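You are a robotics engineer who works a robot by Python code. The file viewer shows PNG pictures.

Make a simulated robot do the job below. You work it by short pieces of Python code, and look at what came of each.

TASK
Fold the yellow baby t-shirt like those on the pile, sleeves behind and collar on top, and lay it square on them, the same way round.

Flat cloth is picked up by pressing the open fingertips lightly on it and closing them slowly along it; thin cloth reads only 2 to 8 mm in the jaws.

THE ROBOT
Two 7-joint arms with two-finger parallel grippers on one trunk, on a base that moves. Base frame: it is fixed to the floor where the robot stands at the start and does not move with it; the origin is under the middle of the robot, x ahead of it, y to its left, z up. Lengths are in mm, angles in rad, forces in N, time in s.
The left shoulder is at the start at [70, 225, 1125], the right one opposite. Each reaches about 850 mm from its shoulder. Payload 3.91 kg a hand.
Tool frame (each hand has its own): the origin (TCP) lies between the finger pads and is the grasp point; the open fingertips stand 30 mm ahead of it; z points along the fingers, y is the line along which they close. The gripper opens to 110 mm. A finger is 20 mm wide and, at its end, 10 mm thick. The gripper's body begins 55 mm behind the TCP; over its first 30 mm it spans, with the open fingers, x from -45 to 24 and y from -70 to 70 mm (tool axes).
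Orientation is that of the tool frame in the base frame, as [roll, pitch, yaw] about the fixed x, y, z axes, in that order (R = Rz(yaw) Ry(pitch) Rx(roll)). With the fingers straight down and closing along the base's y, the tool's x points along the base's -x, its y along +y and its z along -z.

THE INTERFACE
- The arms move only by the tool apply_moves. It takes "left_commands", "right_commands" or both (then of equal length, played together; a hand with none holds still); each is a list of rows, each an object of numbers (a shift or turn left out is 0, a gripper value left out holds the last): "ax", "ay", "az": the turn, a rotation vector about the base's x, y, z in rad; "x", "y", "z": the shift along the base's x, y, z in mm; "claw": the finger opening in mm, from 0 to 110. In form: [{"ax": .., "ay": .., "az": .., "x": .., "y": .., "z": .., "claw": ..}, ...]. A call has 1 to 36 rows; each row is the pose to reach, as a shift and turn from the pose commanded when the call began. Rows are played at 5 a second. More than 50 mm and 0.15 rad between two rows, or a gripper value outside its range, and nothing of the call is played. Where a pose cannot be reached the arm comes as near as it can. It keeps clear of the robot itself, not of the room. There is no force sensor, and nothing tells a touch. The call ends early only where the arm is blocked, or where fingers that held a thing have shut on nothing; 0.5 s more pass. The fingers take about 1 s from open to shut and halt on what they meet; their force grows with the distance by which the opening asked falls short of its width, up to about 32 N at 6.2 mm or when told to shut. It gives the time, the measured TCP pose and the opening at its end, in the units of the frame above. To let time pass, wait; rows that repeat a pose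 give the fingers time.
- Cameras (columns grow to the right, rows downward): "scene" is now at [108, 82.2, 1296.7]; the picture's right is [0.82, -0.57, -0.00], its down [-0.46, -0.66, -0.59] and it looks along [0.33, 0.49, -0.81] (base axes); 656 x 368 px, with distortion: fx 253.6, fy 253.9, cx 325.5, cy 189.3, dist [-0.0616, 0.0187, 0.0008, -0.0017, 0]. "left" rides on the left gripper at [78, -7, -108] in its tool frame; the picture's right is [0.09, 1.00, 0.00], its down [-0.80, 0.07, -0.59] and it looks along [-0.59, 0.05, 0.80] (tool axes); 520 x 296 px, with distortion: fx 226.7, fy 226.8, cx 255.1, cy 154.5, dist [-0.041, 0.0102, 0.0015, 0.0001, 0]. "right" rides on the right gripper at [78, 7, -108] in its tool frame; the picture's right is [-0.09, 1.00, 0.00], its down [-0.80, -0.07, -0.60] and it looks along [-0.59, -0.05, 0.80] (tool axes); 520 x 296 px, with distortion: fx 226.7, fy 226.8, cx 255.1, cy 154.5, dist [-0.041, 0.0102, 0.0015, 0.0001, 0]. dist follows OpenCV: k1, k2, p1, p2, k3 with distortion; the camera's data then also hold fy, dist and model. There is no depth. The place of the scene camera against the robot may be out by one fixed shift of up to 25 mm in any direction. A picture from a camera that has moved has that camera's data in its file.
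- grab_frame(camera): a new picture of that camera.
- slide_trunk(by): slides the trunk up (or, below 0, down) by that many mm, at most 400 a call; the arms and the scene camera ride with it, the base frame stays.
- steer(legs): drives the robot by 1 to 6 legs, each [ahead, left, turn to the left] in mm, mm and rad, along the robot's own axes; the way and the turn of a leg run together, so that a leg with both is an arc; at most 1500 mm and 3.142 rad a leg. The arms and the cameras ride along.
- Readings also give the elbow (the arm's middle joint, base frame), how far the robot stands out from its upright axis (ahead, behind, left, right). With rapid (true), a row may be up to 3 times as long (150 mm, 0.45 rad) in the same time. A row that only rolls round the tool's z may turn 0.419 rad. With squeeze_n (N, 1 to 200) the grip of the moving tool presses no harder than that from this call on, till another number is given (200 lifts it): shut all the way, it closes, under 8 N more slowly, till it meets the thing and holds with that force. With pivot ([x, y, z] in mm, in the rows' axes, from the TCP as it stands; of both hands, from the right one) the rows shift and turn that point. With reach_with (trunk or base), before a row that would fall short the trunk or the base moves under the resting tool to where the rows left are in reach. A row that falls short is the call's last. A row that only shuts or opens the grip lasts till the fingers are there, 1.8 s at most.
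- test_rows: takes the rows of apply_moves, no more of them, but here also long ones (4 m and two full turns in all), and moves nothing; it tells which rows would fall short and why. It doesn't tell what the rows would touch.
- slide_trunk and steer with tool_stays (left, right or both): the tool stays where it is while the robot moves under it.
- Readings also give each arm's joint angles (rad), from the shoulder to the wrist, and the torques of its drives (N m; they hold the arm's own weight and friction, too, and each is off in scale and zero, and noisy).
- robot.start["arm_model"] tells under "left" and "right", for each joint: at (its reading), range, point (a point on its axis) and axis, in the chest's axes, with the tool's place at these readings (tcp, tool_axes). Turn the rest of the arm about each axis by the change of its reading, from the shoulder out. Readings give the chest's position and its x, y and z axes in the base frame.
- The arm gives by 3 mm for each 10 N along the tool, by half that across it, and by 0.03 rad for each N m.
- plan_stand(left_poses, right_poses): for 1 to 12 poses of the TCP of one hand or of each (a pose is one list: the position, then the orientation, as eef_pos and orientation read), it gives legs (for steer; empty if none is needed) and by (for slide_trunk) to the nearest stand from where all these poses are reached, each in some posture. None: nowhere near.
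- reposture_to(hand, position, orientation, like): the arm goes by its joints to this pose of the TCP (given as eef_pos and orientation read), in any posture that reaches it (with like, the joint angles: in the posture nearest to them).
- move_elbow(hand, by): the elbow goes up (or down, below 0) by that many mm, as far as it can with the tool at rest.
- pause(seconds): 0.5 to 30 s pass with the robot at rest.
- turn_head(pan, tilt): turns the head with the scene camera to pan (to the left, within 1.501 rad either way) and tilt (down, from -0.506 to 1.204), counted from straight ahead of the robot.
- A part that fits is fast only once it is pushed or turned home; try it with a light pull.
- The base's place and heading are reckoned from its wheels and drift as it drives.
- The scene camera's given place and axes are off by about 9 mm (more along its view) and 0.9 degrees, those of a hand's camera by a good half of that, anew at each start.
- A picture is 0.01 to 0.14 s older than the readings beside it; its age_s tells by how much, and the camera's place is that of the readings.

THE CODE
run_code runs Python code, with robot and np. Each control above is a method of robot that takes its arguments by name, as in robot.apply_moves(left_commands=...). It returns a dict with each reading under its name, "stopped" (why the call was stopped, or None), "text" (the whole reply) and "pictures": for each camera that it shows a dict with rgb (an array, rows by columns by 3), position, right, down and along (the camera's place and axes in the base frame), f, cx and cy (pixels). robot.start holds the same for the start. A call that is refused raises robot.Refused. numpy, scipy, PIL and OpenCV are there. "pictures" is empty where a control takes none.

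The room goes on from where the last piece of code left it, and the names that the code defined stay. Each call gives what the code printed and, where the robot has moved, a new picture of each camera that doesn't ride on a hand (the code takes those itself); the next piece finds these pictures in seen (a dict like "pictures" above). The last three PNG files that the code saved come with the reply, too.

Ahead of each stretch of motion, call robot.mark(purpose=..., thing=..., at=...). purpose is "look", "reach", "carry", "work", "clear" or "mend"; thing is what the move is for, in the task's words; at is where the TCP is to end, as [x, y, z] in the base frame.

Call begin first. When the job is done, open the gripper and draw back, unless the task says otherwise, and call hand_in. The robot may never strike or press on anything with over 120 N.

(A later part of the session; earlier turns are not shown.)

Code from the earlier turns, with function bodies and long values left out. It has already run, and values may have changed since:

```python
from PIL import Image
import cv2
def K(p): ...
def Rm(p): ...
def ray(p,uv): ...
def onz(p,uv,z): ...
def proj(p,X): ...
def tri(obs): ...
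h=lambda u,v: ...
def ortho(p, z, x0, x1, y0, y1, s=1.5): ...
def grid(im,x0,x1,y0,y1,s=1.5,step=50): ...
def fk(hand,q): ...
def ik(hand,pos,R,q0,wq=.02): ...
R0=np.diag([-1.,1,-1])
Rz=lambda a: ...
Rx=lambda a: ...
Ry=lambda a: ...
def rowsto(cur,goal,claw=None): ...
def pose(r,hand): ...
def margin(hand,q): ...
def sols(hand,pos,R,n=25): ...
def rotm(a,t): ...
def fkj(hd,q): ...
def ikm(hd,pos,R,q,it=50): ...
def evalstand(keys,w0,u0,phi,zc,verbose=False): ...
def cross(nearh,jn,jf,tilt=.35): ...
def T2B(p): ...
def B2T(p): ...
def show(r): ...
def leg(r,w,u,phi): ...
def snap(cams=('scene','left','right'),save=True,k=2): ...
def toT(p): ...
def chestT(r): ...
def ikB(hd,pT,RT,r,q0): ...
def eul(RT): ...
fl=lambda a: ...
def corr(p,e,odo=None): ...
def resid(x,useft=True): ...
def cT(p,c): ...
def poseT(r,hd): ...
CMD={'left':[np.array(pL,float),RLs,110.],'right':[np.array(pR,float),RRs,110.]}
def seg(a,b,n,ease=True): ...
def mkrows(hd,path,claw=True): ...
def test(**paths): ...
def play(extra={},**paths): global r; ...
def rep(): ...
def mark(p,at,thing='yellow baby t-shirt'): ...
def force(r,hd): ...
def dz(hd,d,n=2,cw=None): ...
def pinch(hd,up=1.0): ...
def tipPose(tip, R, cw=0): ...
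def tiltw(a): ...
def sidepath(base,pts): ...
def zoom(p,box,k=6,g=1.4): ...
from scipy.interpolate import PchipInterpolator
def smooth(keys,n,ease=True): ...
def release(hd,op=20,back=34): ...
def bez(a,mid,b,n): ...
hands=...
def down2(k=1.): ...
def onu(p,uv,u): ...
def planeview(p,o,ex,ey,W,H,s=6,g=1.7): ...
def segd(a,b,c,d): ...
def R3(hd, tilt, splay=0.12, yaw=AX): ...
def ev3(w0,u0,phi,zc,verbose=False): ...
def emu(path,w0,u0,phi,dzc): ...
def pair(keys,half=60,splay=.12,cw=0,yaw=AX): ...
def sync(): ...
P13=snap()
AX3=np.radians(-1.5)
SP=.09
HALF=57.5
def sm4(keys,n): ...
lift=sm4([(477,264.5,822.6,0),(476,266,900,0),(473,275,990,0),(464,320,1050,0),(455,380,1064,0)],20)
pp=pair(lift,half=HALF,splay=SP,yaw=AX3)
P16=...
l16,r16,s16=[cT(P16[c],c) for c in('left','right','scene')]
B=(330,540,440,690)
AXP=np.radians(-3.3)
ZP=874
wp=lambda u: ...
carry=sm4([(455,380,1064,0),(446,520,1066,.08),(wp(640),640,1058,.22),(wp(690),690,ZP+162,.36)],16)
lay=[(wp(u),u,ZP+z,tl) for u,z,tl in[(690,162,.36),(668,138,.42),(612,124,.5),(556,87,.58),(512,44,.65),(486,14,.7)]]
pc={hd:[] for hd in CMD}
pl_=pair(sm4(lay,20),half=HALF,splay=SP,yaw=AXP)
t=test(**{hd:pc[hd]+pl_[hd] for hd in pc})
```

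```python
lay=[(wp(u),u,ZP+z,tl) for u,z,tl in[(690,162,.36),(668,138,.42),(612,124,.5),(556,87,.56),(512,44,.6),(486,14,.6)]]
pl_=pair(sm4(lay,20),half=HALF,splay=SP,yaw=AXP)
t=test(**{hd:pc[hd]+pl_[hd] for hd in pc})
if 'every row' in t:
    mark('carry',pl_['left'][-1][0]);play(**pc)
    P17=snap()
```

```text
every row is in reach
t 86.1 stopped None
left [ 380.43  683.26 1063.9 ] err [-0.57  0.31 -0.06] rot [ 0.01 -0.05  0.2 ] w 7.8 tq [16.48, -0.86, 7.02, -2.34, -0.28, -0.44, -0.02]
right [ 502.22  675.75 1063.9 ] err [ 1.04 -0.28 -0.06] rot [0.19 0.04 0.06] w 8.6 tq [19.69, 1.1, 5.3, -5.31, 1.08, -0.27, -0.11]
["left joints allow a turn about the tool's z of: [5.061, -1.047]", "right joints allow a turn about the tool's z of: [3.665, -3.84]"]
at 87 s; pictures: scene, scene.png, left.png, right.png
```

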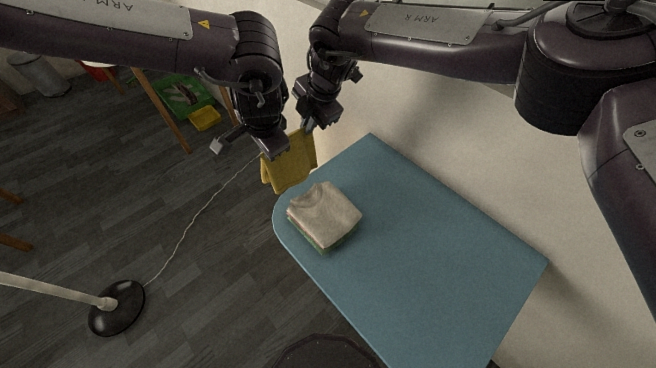

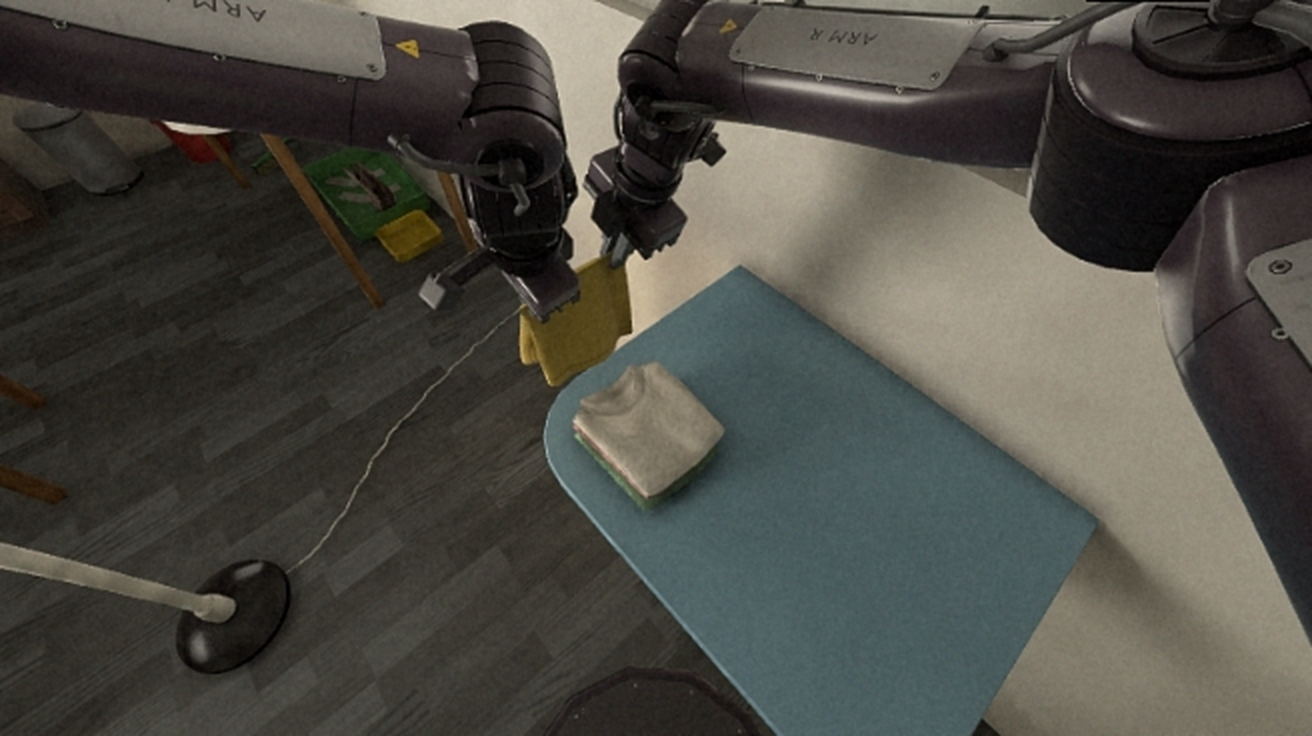

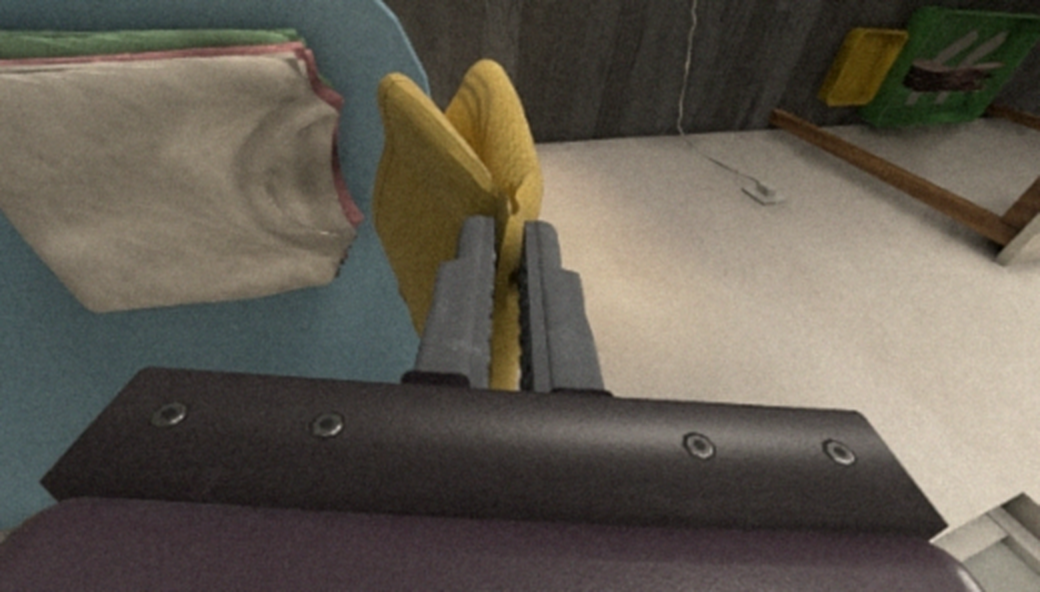

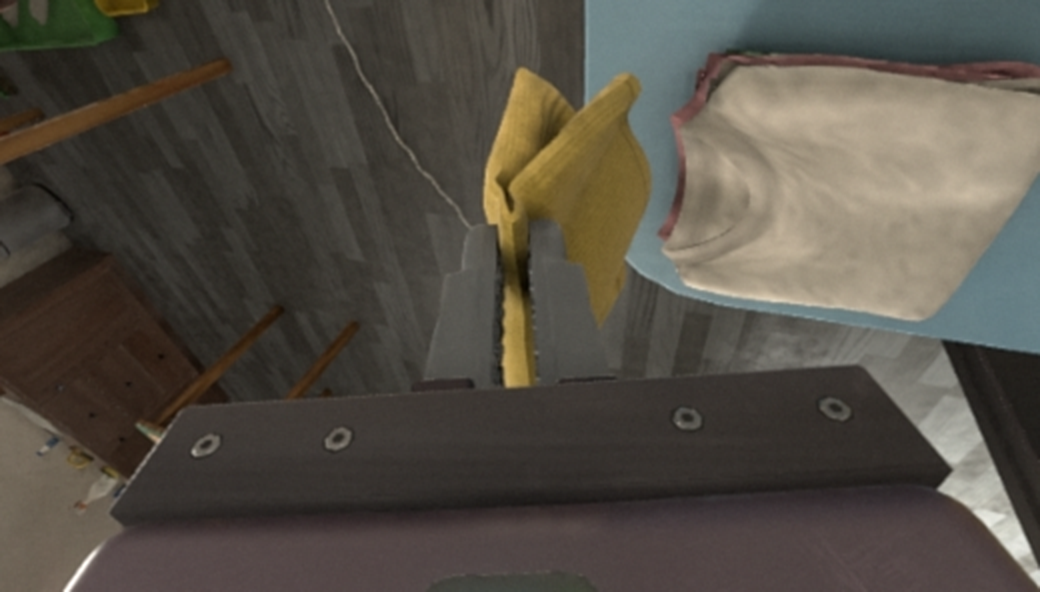

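```python
l17,r17,s17=[cT(P17[c],c) for c in('left','right','scene')]
print('hem near',tri([(l17,h(388,76)),(s17,h(553,386))]),tri([(l17,h(388,76)),(r17,h(600,328))]))
print('hem far',tri([(r17,h(634,76)),(s17,h(632,333))]))
print('sh near',tri([(l17,h(486,60)),(s17,h(523,364))]))
for z in(890,900):print(z,onz(l17,h(388,76),z),onz(l17,h(374,205),z),onz(r17,h(650,180),z),onz(r17,h(634,76),z))
print('pile col',tri([(l17,h(339,112)),(r17,h(664,251))]),tri([(l17,h(357,229)),(r17,h(678,129))]))
```

```text
hem near (array([364.76, 676.87, 911.47]), [np.float64(1.4270029437407274), np.float64(1.427002943740767)]) (array([361.53, 677.61, 929.5 ]), [np.float64(2.712585176507647), np.float64(2.7125851765076754)])
hem far (array([509.5 , 672.17, 895.02]), [np.float64(5.755659729410044), np.float64(5.7556597294099126)])
sh near (array([354.02, 719.54, 932.  ]), [np.float64(2.681294642783671), np.float64(2.6812946427836417)])
890 [372.25 679.27 890.  ] [445.55 660.08 890.  ] [452.35 656.87 890.  ] [511.5  667.95 890.  ]
900 [369.45 678.16 900.  ] [439.93 659.71 900.  ] [457.28 655.87 900.  ] [514.18 666.54 900.  ]
pile col (array([392.58, 648.63, 876.16]), [np.float64(2.6701547532377488), np.float64(2.6701547532376892)]) (array([474.6 , 645.61, 867.04]), [np.float64(1.0718202950834954), np.float64(1.0718202950835474)])
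at 87 s; pictures: none, as the robot has not moved
```

```python
lay=[(wp(u),u,ZP+z,tl) for u,z,tl in[(690,162,.36),(662,133,.43),(610,118,.5),(556,83,.56),(512,42,.6),(486,14,.6)]]
L_=sm4(lay,22);print(L_[13])
pl_=pair(L_,half=HALF,splay=SP,yaw=AXP)
t=test(**pl_)
if 'every row' in t:
    play(**{hd:pl_[hd][:14] for hd in pl_})
    P18=snap()
```

```text
[433.34 545.09 947.98   0.57]
every row is in reach
t 91.3 stopped None
left [373.04 531.69 973.6 ] err [ 0.72 -0.71  0.5 ] rot [-0.07  0.04 -0.04] w 7.8 tq [15.06, 1.6, 5.72, -0.89, -0.96, -0.25, 0.0]
right [493.37 524.82 973.1 ] err [ 0.86 -0.65 -0.  ] rot [0.1  0.19 0.01] w 8.2 tq [15.55, -1.11, 7.21, -2.16, 1.32, -0.25, -0.09]
["left joints allow a turn about the tool's z of: [2.094, -0.349]", "right joints allow a turn about the tool's z of: [3.665, -3.491]"]
at 91 s; pictures: scene, scene.png, left.png, right.png
```

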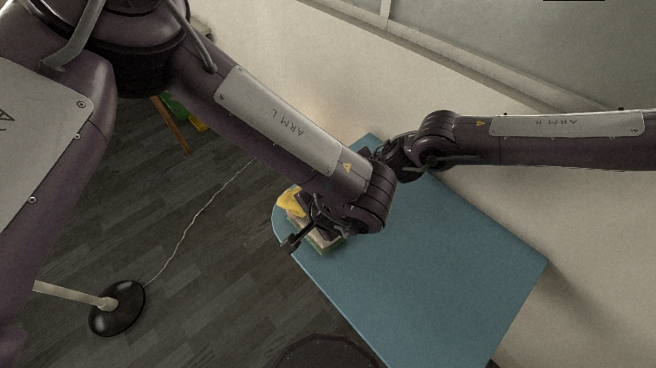

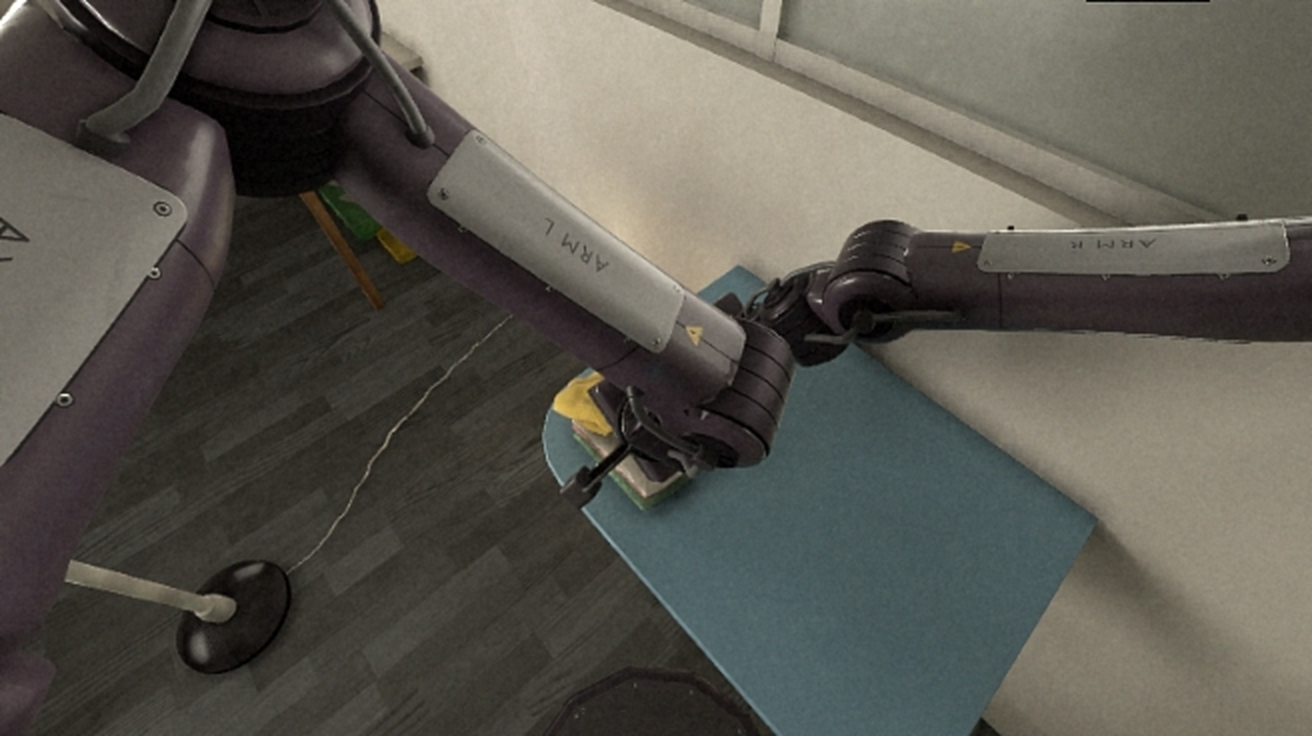

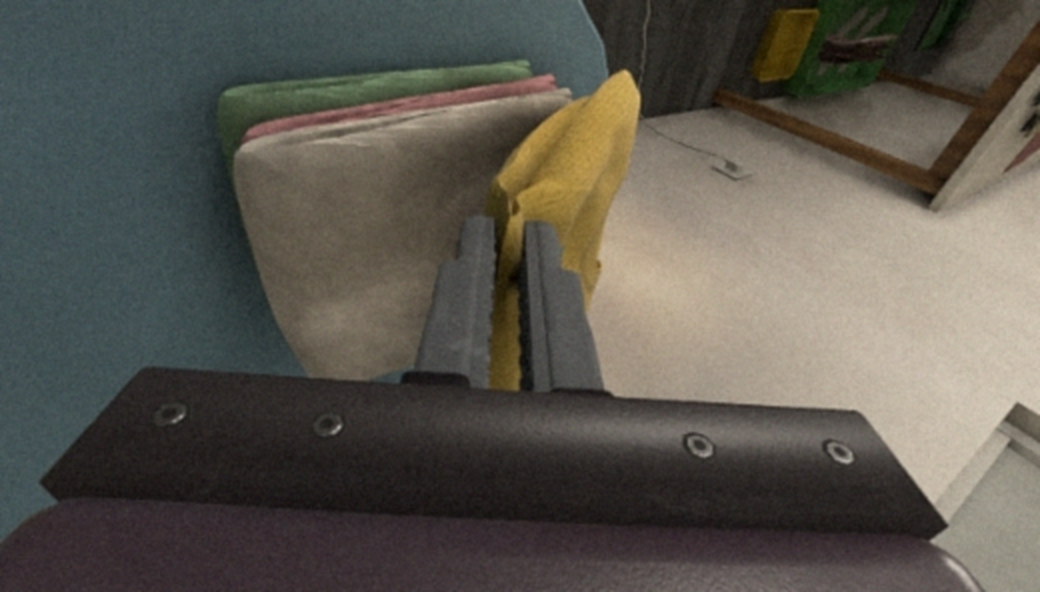

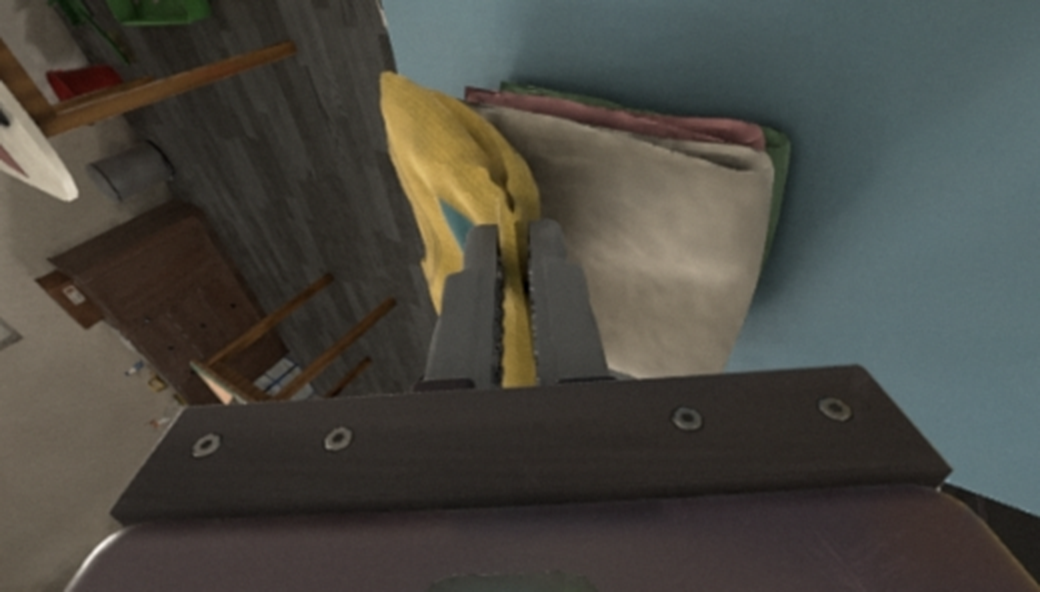

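```python
play(**{hd:pl_[hd][14:] for hd in pl_})
P19=snap()
```

```text
t 94.0 stopped None
left [369.24 472.14 913.4 ] err [ 0.37 -0.48  0.74] rot [ 0.09 -0.05  0.04] w 8.2 tq [12.15, -0.06, 5.13, -0.49, -0.59, -0.24, -0.03]
right [489.59 465.05 913.9 ] err [ 0.53 -0.64  1.24] rot [ 0.1   0.16 -0.  ] w 9.0 tq [13.09, -0.11, 5.04, -0.64, 0.74, -0.07, -0.15]
["left joints allow a turn about the tool's z of: [0.349, -0.175]", "right joints allow a turn about the tool's z of: [3.316, -3.316]"]
at 94 s; pictures: scene, scene.png, left.png, right.png
```

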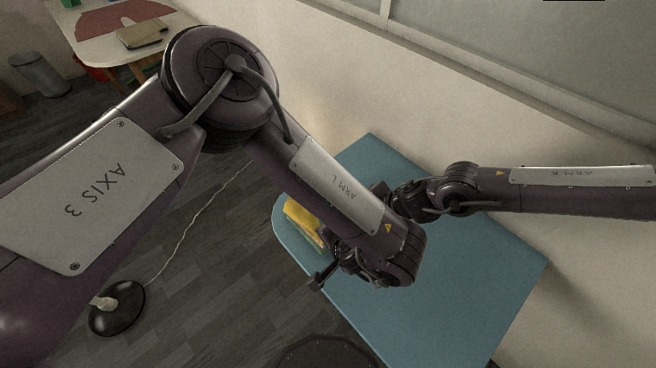

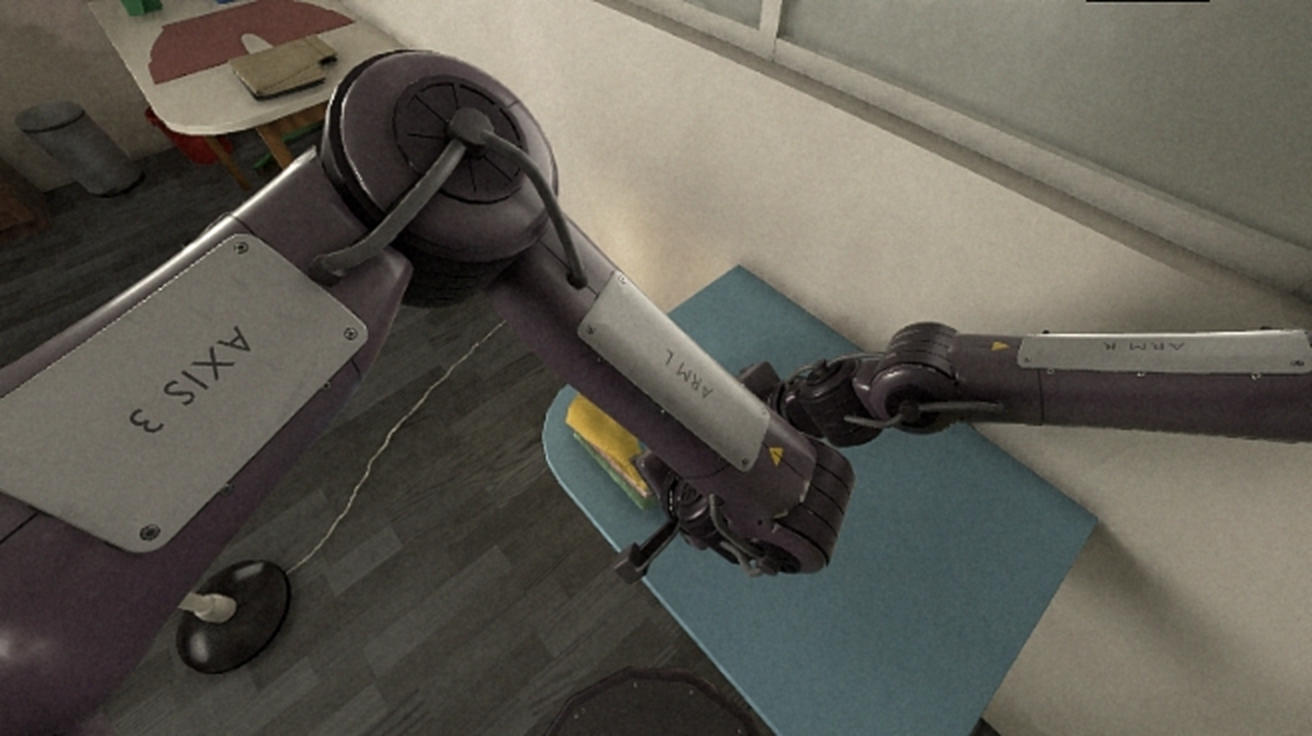

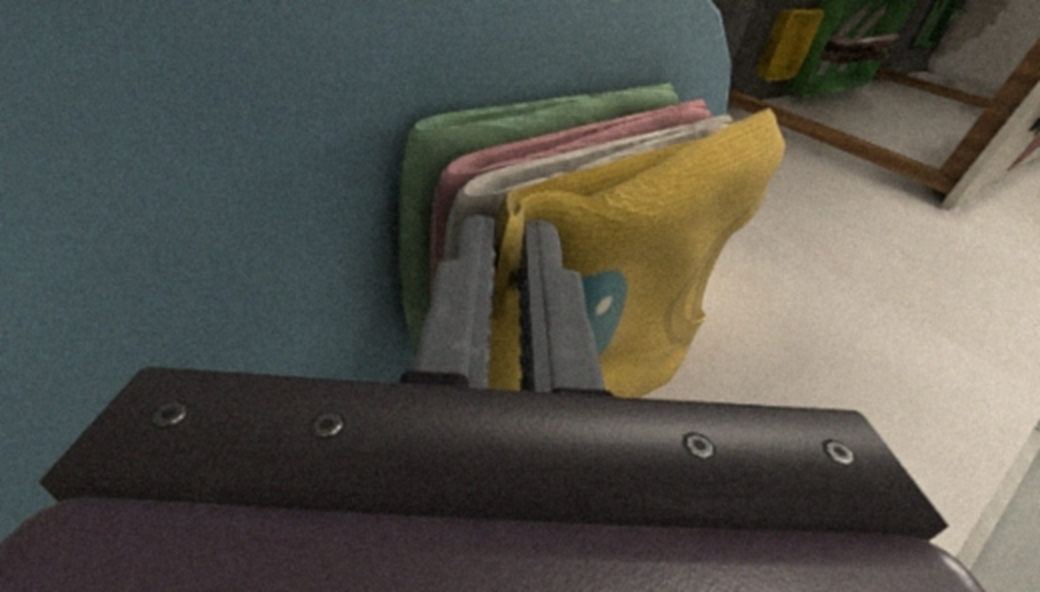

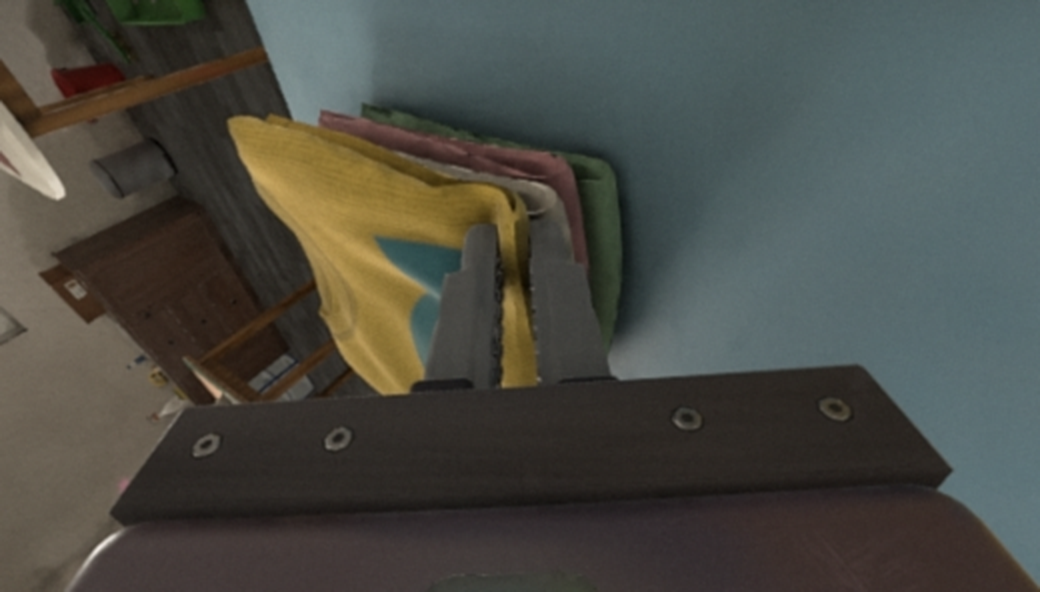

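```python
l19,r19,s19=[cT(P19[c],c) for c in('left','right','scene')]
print('col far',tri([(l19,h(705,320)),(r19,h(248,178))]),'col near',tri([(l19,h(776,170)),(r19,h(322,313))]))
print('sh near',tri([(l19,h(771,110)),(s19,h(568,412))]))
B=(325,545,440,700)
Image.fromarray(np.vstack([np.hstack([grid(ortho(c,z,*B,s=2.4),*B,s=2.4,step=25) for c in[l19,r19]]) for z in(880,895)])).save('o.png')
```

```text
col far (array([490.77, 646.8 , 890.92]), [np.float64(0.1791420276293575), np.float64(0.17914202762941026)]) col near (array([389.4 , 656.89, 886.47]), [np.float64(0.688619583625812), np.float64(0.6886195836259101)])
sh near (array([361.58, 649.87, 875.7 ]), [np.float64(0.1722730490426378), np.float64(0.17227304904267046)])
at 94 s; pictures: o.png
```

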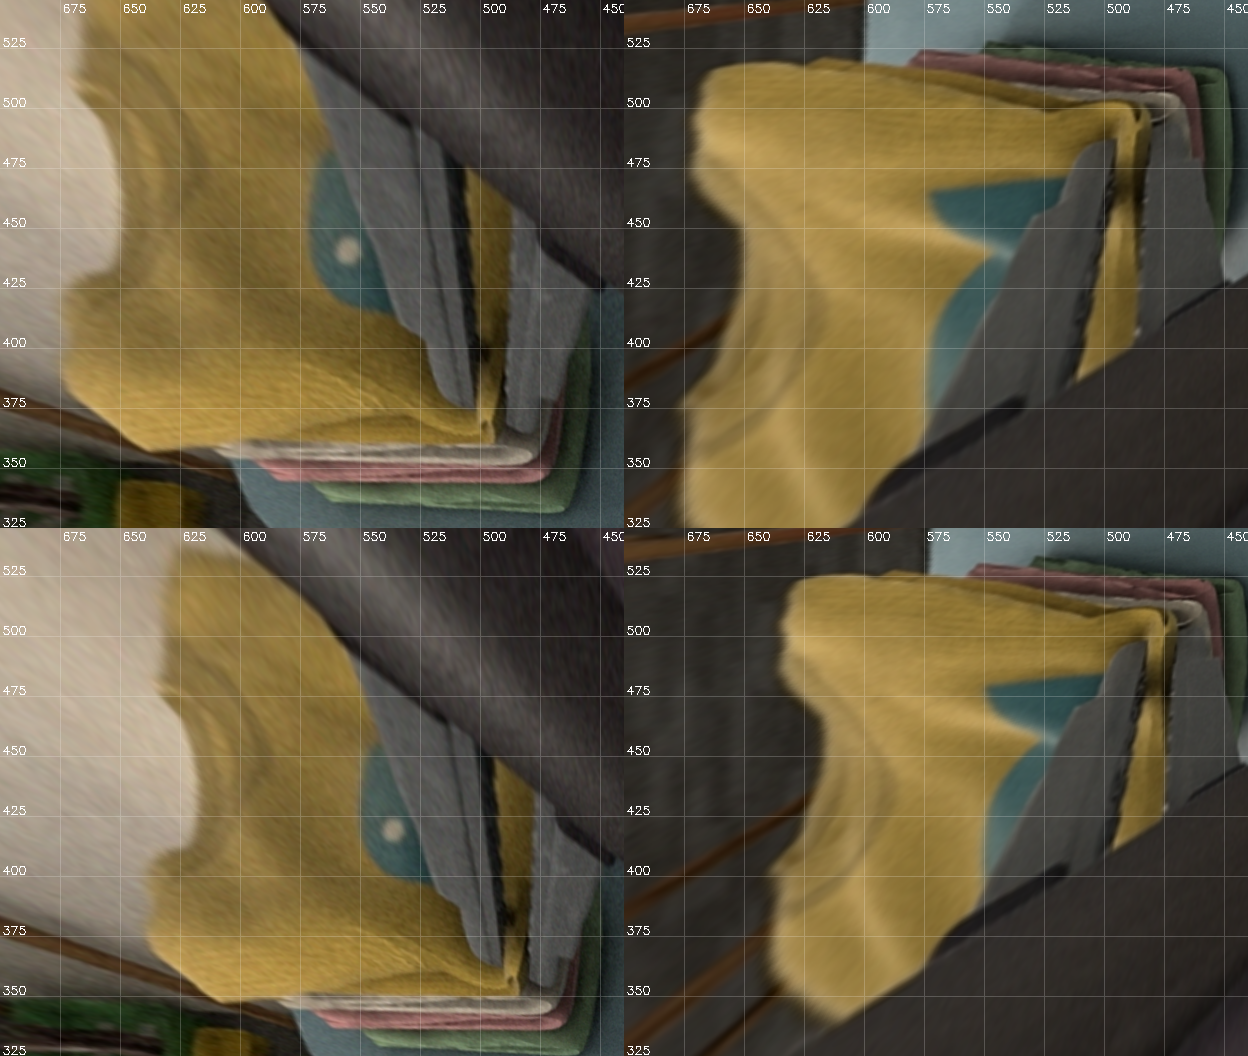

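```python
pp={}
for hd,s in[('left',-1),('right',1)]:
    p,R,_=CMD[hd];y=R[:,1]*np.sign(R[2,1]);zt=R[:,2];tip=p+zt*30
    a=[tipPose(tip+y*4+[0,0,1],R,15),tipPose(tip+y*8+[0,0,1],R,24),tipPose(tip+y*8+[0,0,1],R,24)]
    t0=tip+y*8+[0,0,1]
    b=[tipPose(t0-zt*d+[s*o,0,up],R3(hd,tl,SP,AXP),cw) for d,up,o,tl,cw in[(7,0,0,.57,24),(18,0,0,.51,24),(32,0,0,.44,26),(44,6,2,.36,32),(50,24,6,.27,42),(50,50,12,.17,54),(46,76,17,.08,64),(42,90,20,.03,70)]]
    pp[hd]=a+b
t=test(**pp)
if 'every row' in t:
    mark('clear',pp['left'][-1][0]);play(**pp)
    P20=snap()
```

```text
every row is in reach
t 96.7 stopped None
left [ 344.98  471.37 1048.2 ] err [-0.06 -0.43  0.29] rot [-0.03 -0.06 -0.27] w 69.8 tq [13.34, 0.12, 7.49, -1.72, -0.03, -0.24, 0.03]
right [ 512.92  464.46 1048.5 ] err [0.16 0.02 0.59] rot [-0.14  0.07  0.15] w 69.8 tq [16.32, 0.1, 6.24, -3.89, 0.4, -0.15, -0.11]
["left joints allow a turn about the tool's z of: [5.76, -0.524]", "right joints allow a turn about the tool's z of: [2.618, -3.665]"]
at 97 s; pictures: scene, scene.png, left.png, right.png
```

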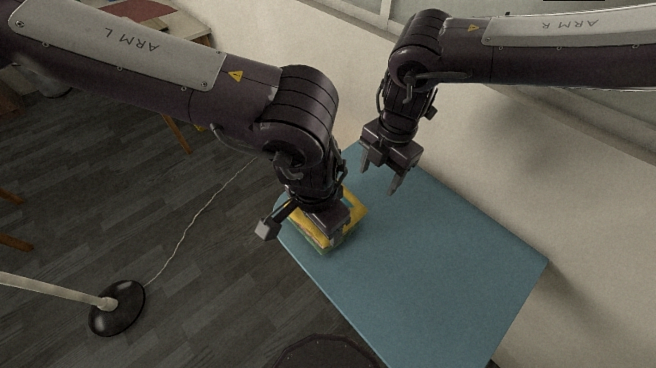

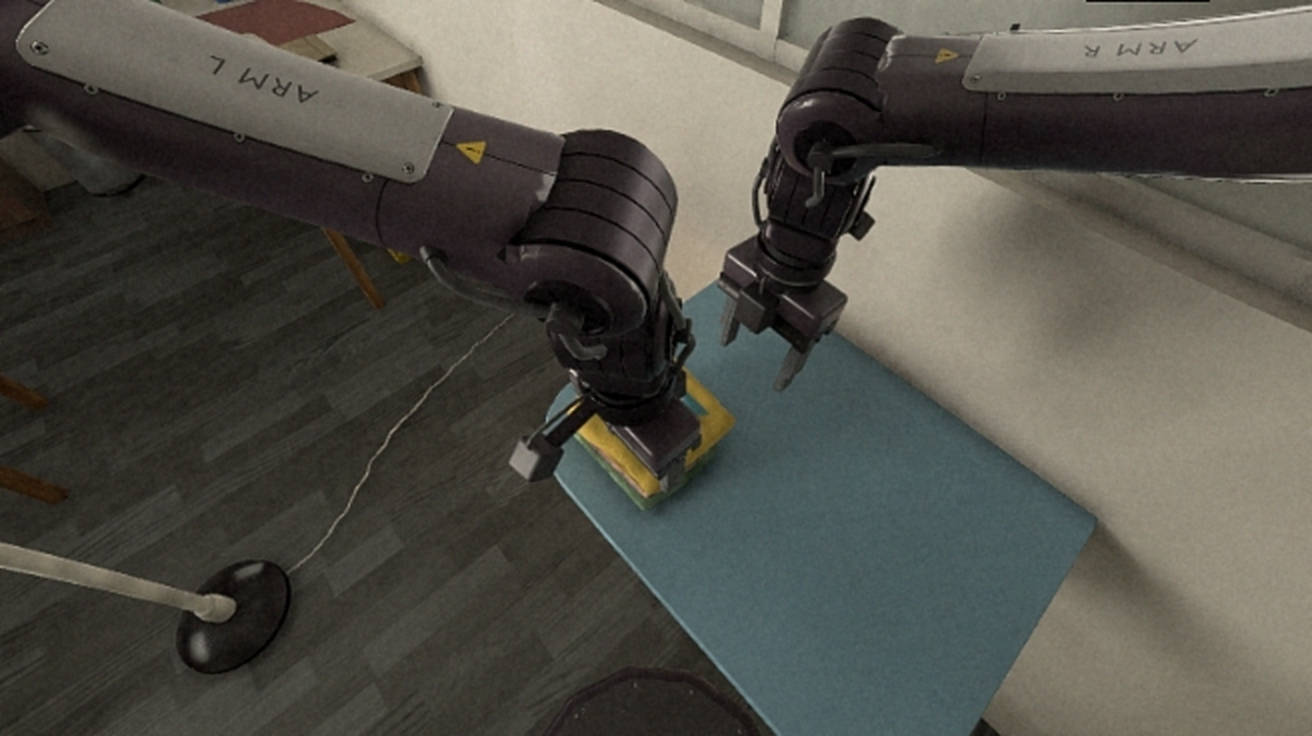

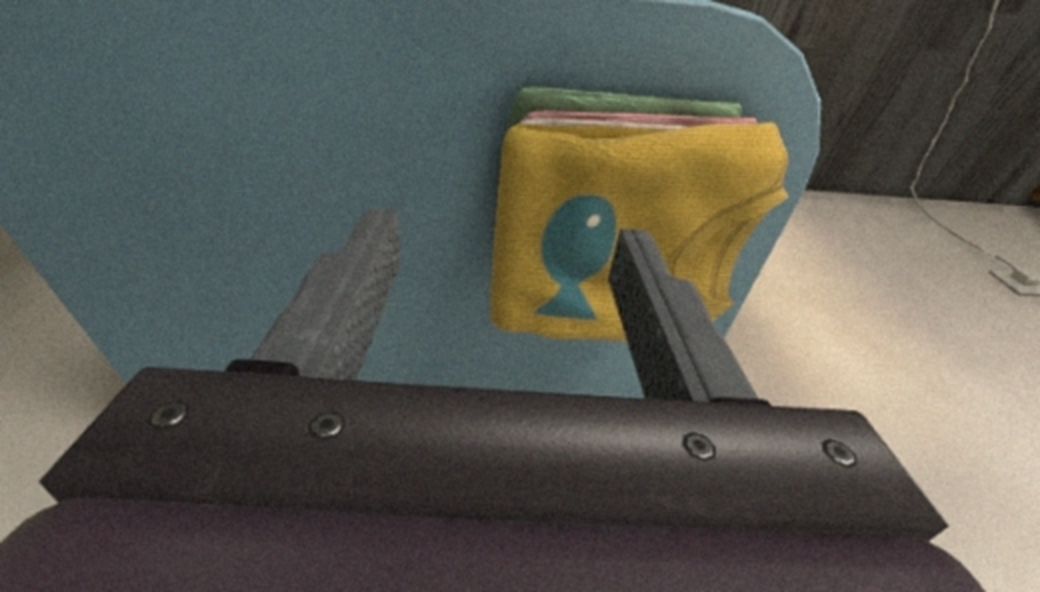

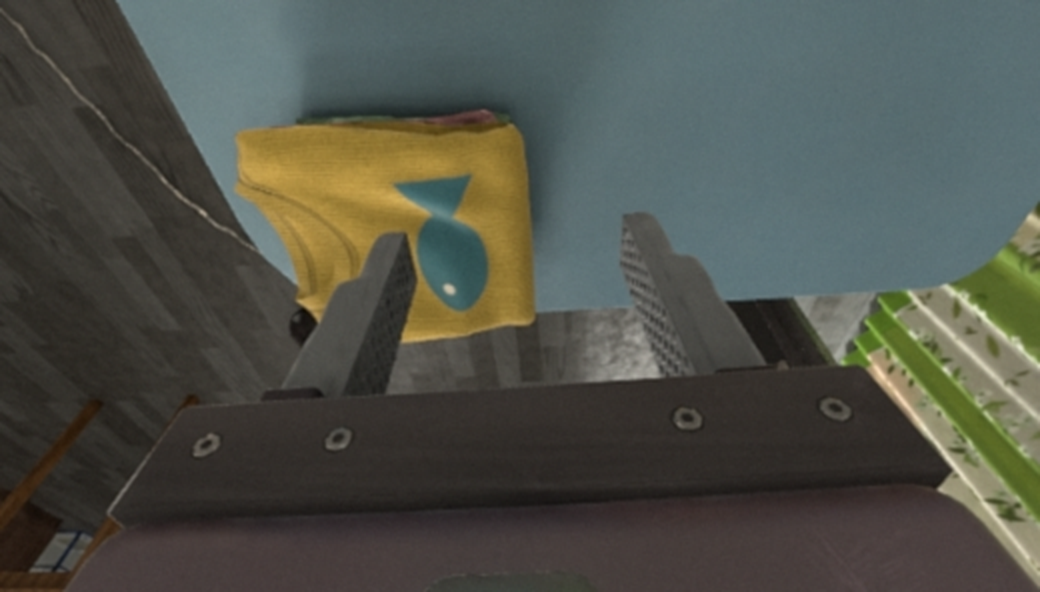

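```python
l20,r20,s20=[cT(P20[c],c) for c in('left','right','scene')]
for n,a,b in[('colnear',(788,195),(294,300)),('colfar',(733,305),(234,188)),('foldnear',(510,127),(534,323)),('foldfar',(494,327),(517,126)),('eye',(594,220),(449,290)),('tail',(535,314),(471,175))]:
    print(n,*tri([(l20,h(*a)),(r20,h(*b))]))
B=(325,545,440,700);s_=2.6
pile=np.array([(360,479),(365,628),(393,647),(435,634),(478,640),(509,616),(497,474),(435,471)])
ims=[]
for c in[l20,r20]:
    im=grid(ortho(c,889,*B,s=s_),*B,s=s_,step=25)
    cv2.polylines(im,[np.array([((B[3]-u)*s_,(B[1]-w)*s_) for w,u in pile],np.int32)],True,(255,0,0),1);ims.append(im)
Image.fromarray(np.hstack(ims)).save('o.png')
Image.fromarray(np.hstack([zoom(P20['left'],(235,35,405,180),4),zoom(P20['right'],(105,40,275,185),4)])).save('z.png')
```

```text
colnear [396.36 651.65 888.48] [np.float64(0.1507853594800913), np.float64(0.15078535947995517)]
colfar [489.64 648.52 887.45] [np.float64(0.7997012973851931), np.float64(0.7997012973851036)]
foldnear [355.07 473.73 895.31] [np.float64(1.9150080440209964), np.float64(1.9150080440209092)]
foldfar [505.18 465.47 896.12] [np.float64(1.0363368097942152), np.float64(1.0363368097941863)]
eye [405.07 525.73 907.36] [np.float64(0.6947551489226683), np.float64(0.6947551489225533)]
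tail [484.12 494.78 904.26] [np.float64(1.092243788832494), np.float64(1.0922437888325396)]
at 97 s; pictures: o.png, z.png
```

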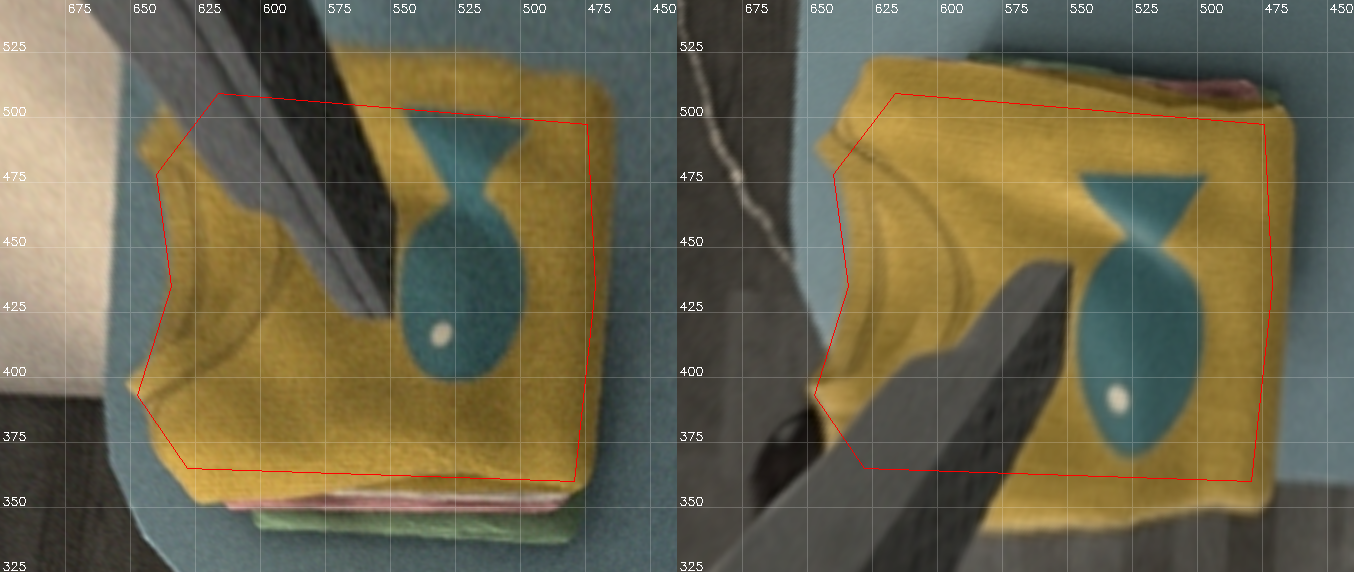

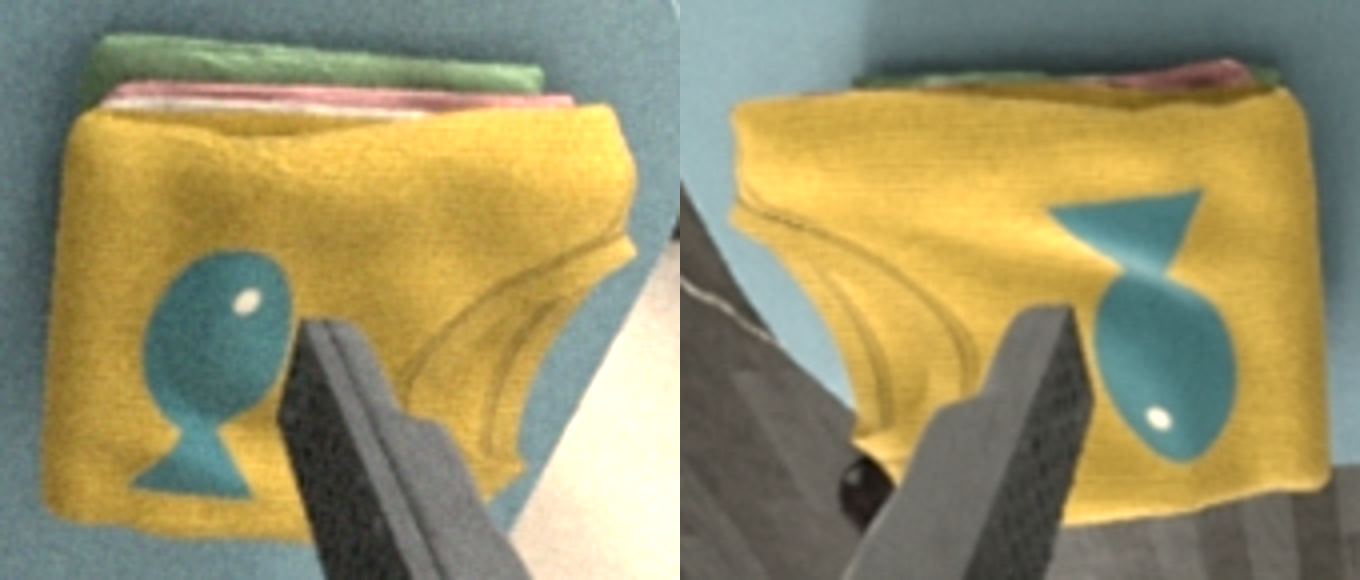

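```python
gl=[np.array([215,640,1105.]),Rz(.0)@R0,110];gr=[np.array([490,230,1105.]),Rz(np.pi)@R0,110]
pp={'left':seg(CMD['left'],gl,10),'right':seg(CMD['right'],gr,10)}
t=test(**pp)
if 'every row' in t:
    mark('clear',gl[0]);play(**pp)
    P21=snap(save=False)
    Image.fromarray(np.hstack([zoom(P13['scene'],(265,160,385,270),6),zoom(P21['scene'],(265,160,385,270),6)])).save('z.png');hands(P21)
```

```text
every row is in reach
t 99.3 stopped None
left [ 214.87  640.18 1104.8 ] err [-0.13  0.18 -0.2 ] rot [-0.09  0.29 -0.11] w 108.8 tq [11.61, -4.32, 7.45, -1.69, -0.09, -0.14, 0.02]
right [ 490.63  229.82 1105.5 ] err [ 0.63 -0.18  0.5 ] rot [ 0.32  0.29 -0.09] w 108.8 tq [8.47, -5.63, 4.93, -3.89, 0.21, -0.13, -0.08]
["left joints allow a turn about the tool's z of: [4.887, -1.047]", "right joints allow a turn about the tool's z of: [2.618, -3.316]"]
at 99 s; pictures: scene, z.png, hands.png
```

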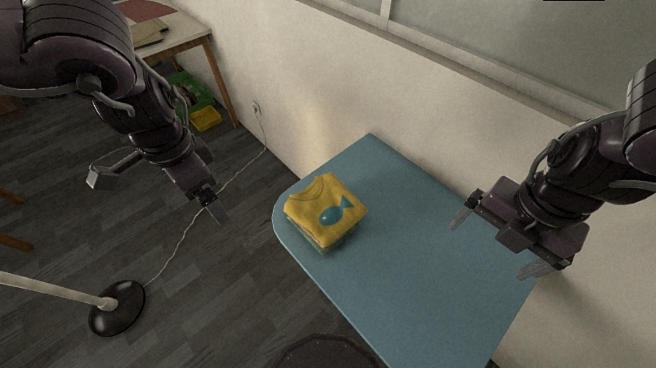

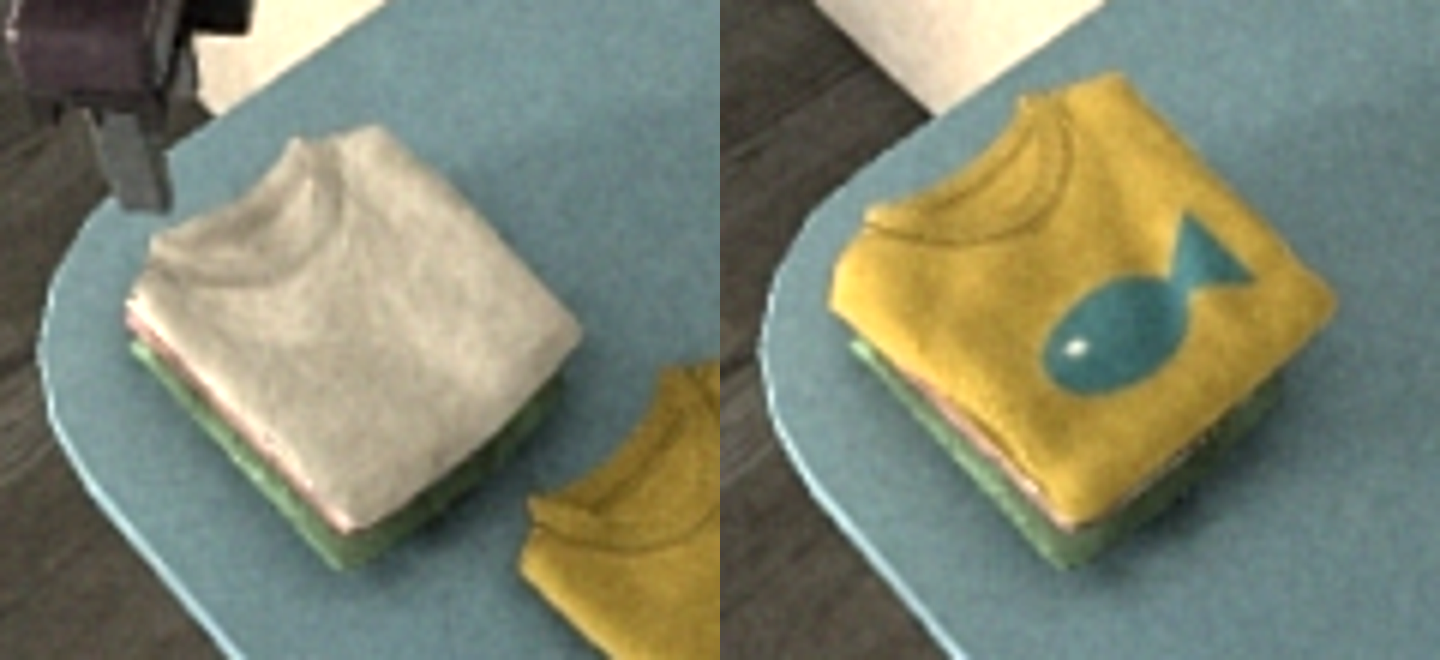

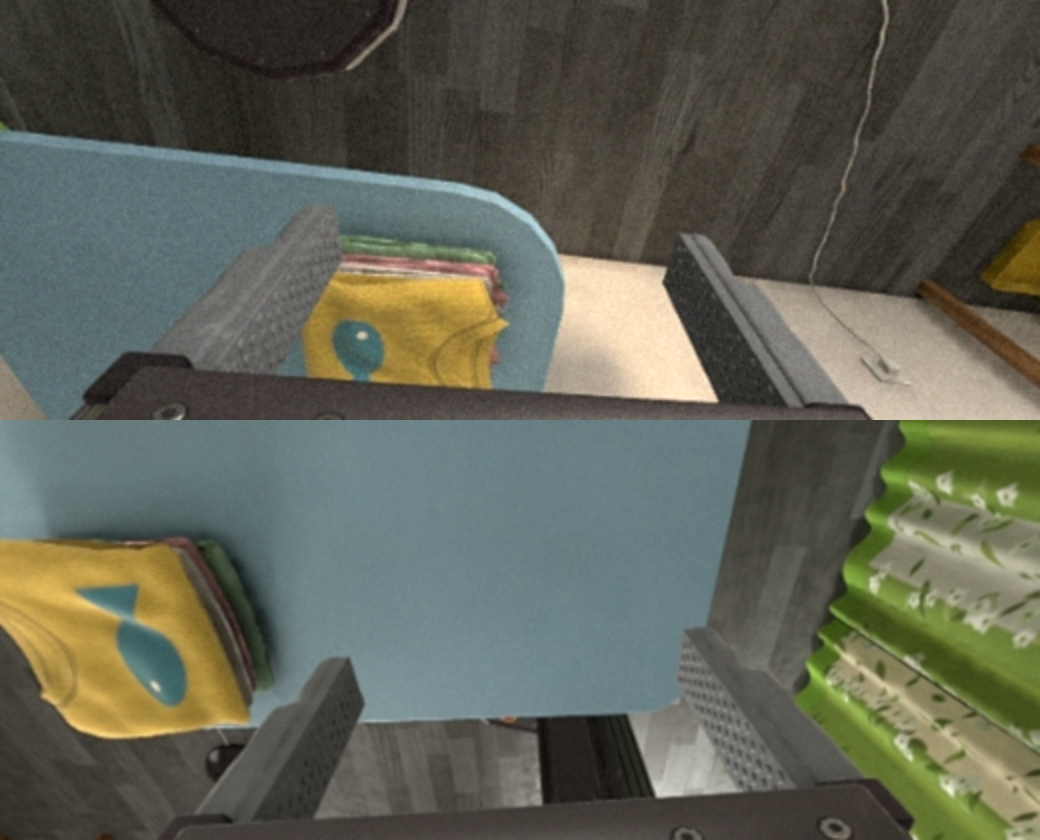

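Request:
hand_in()

```text
Handed in.
```

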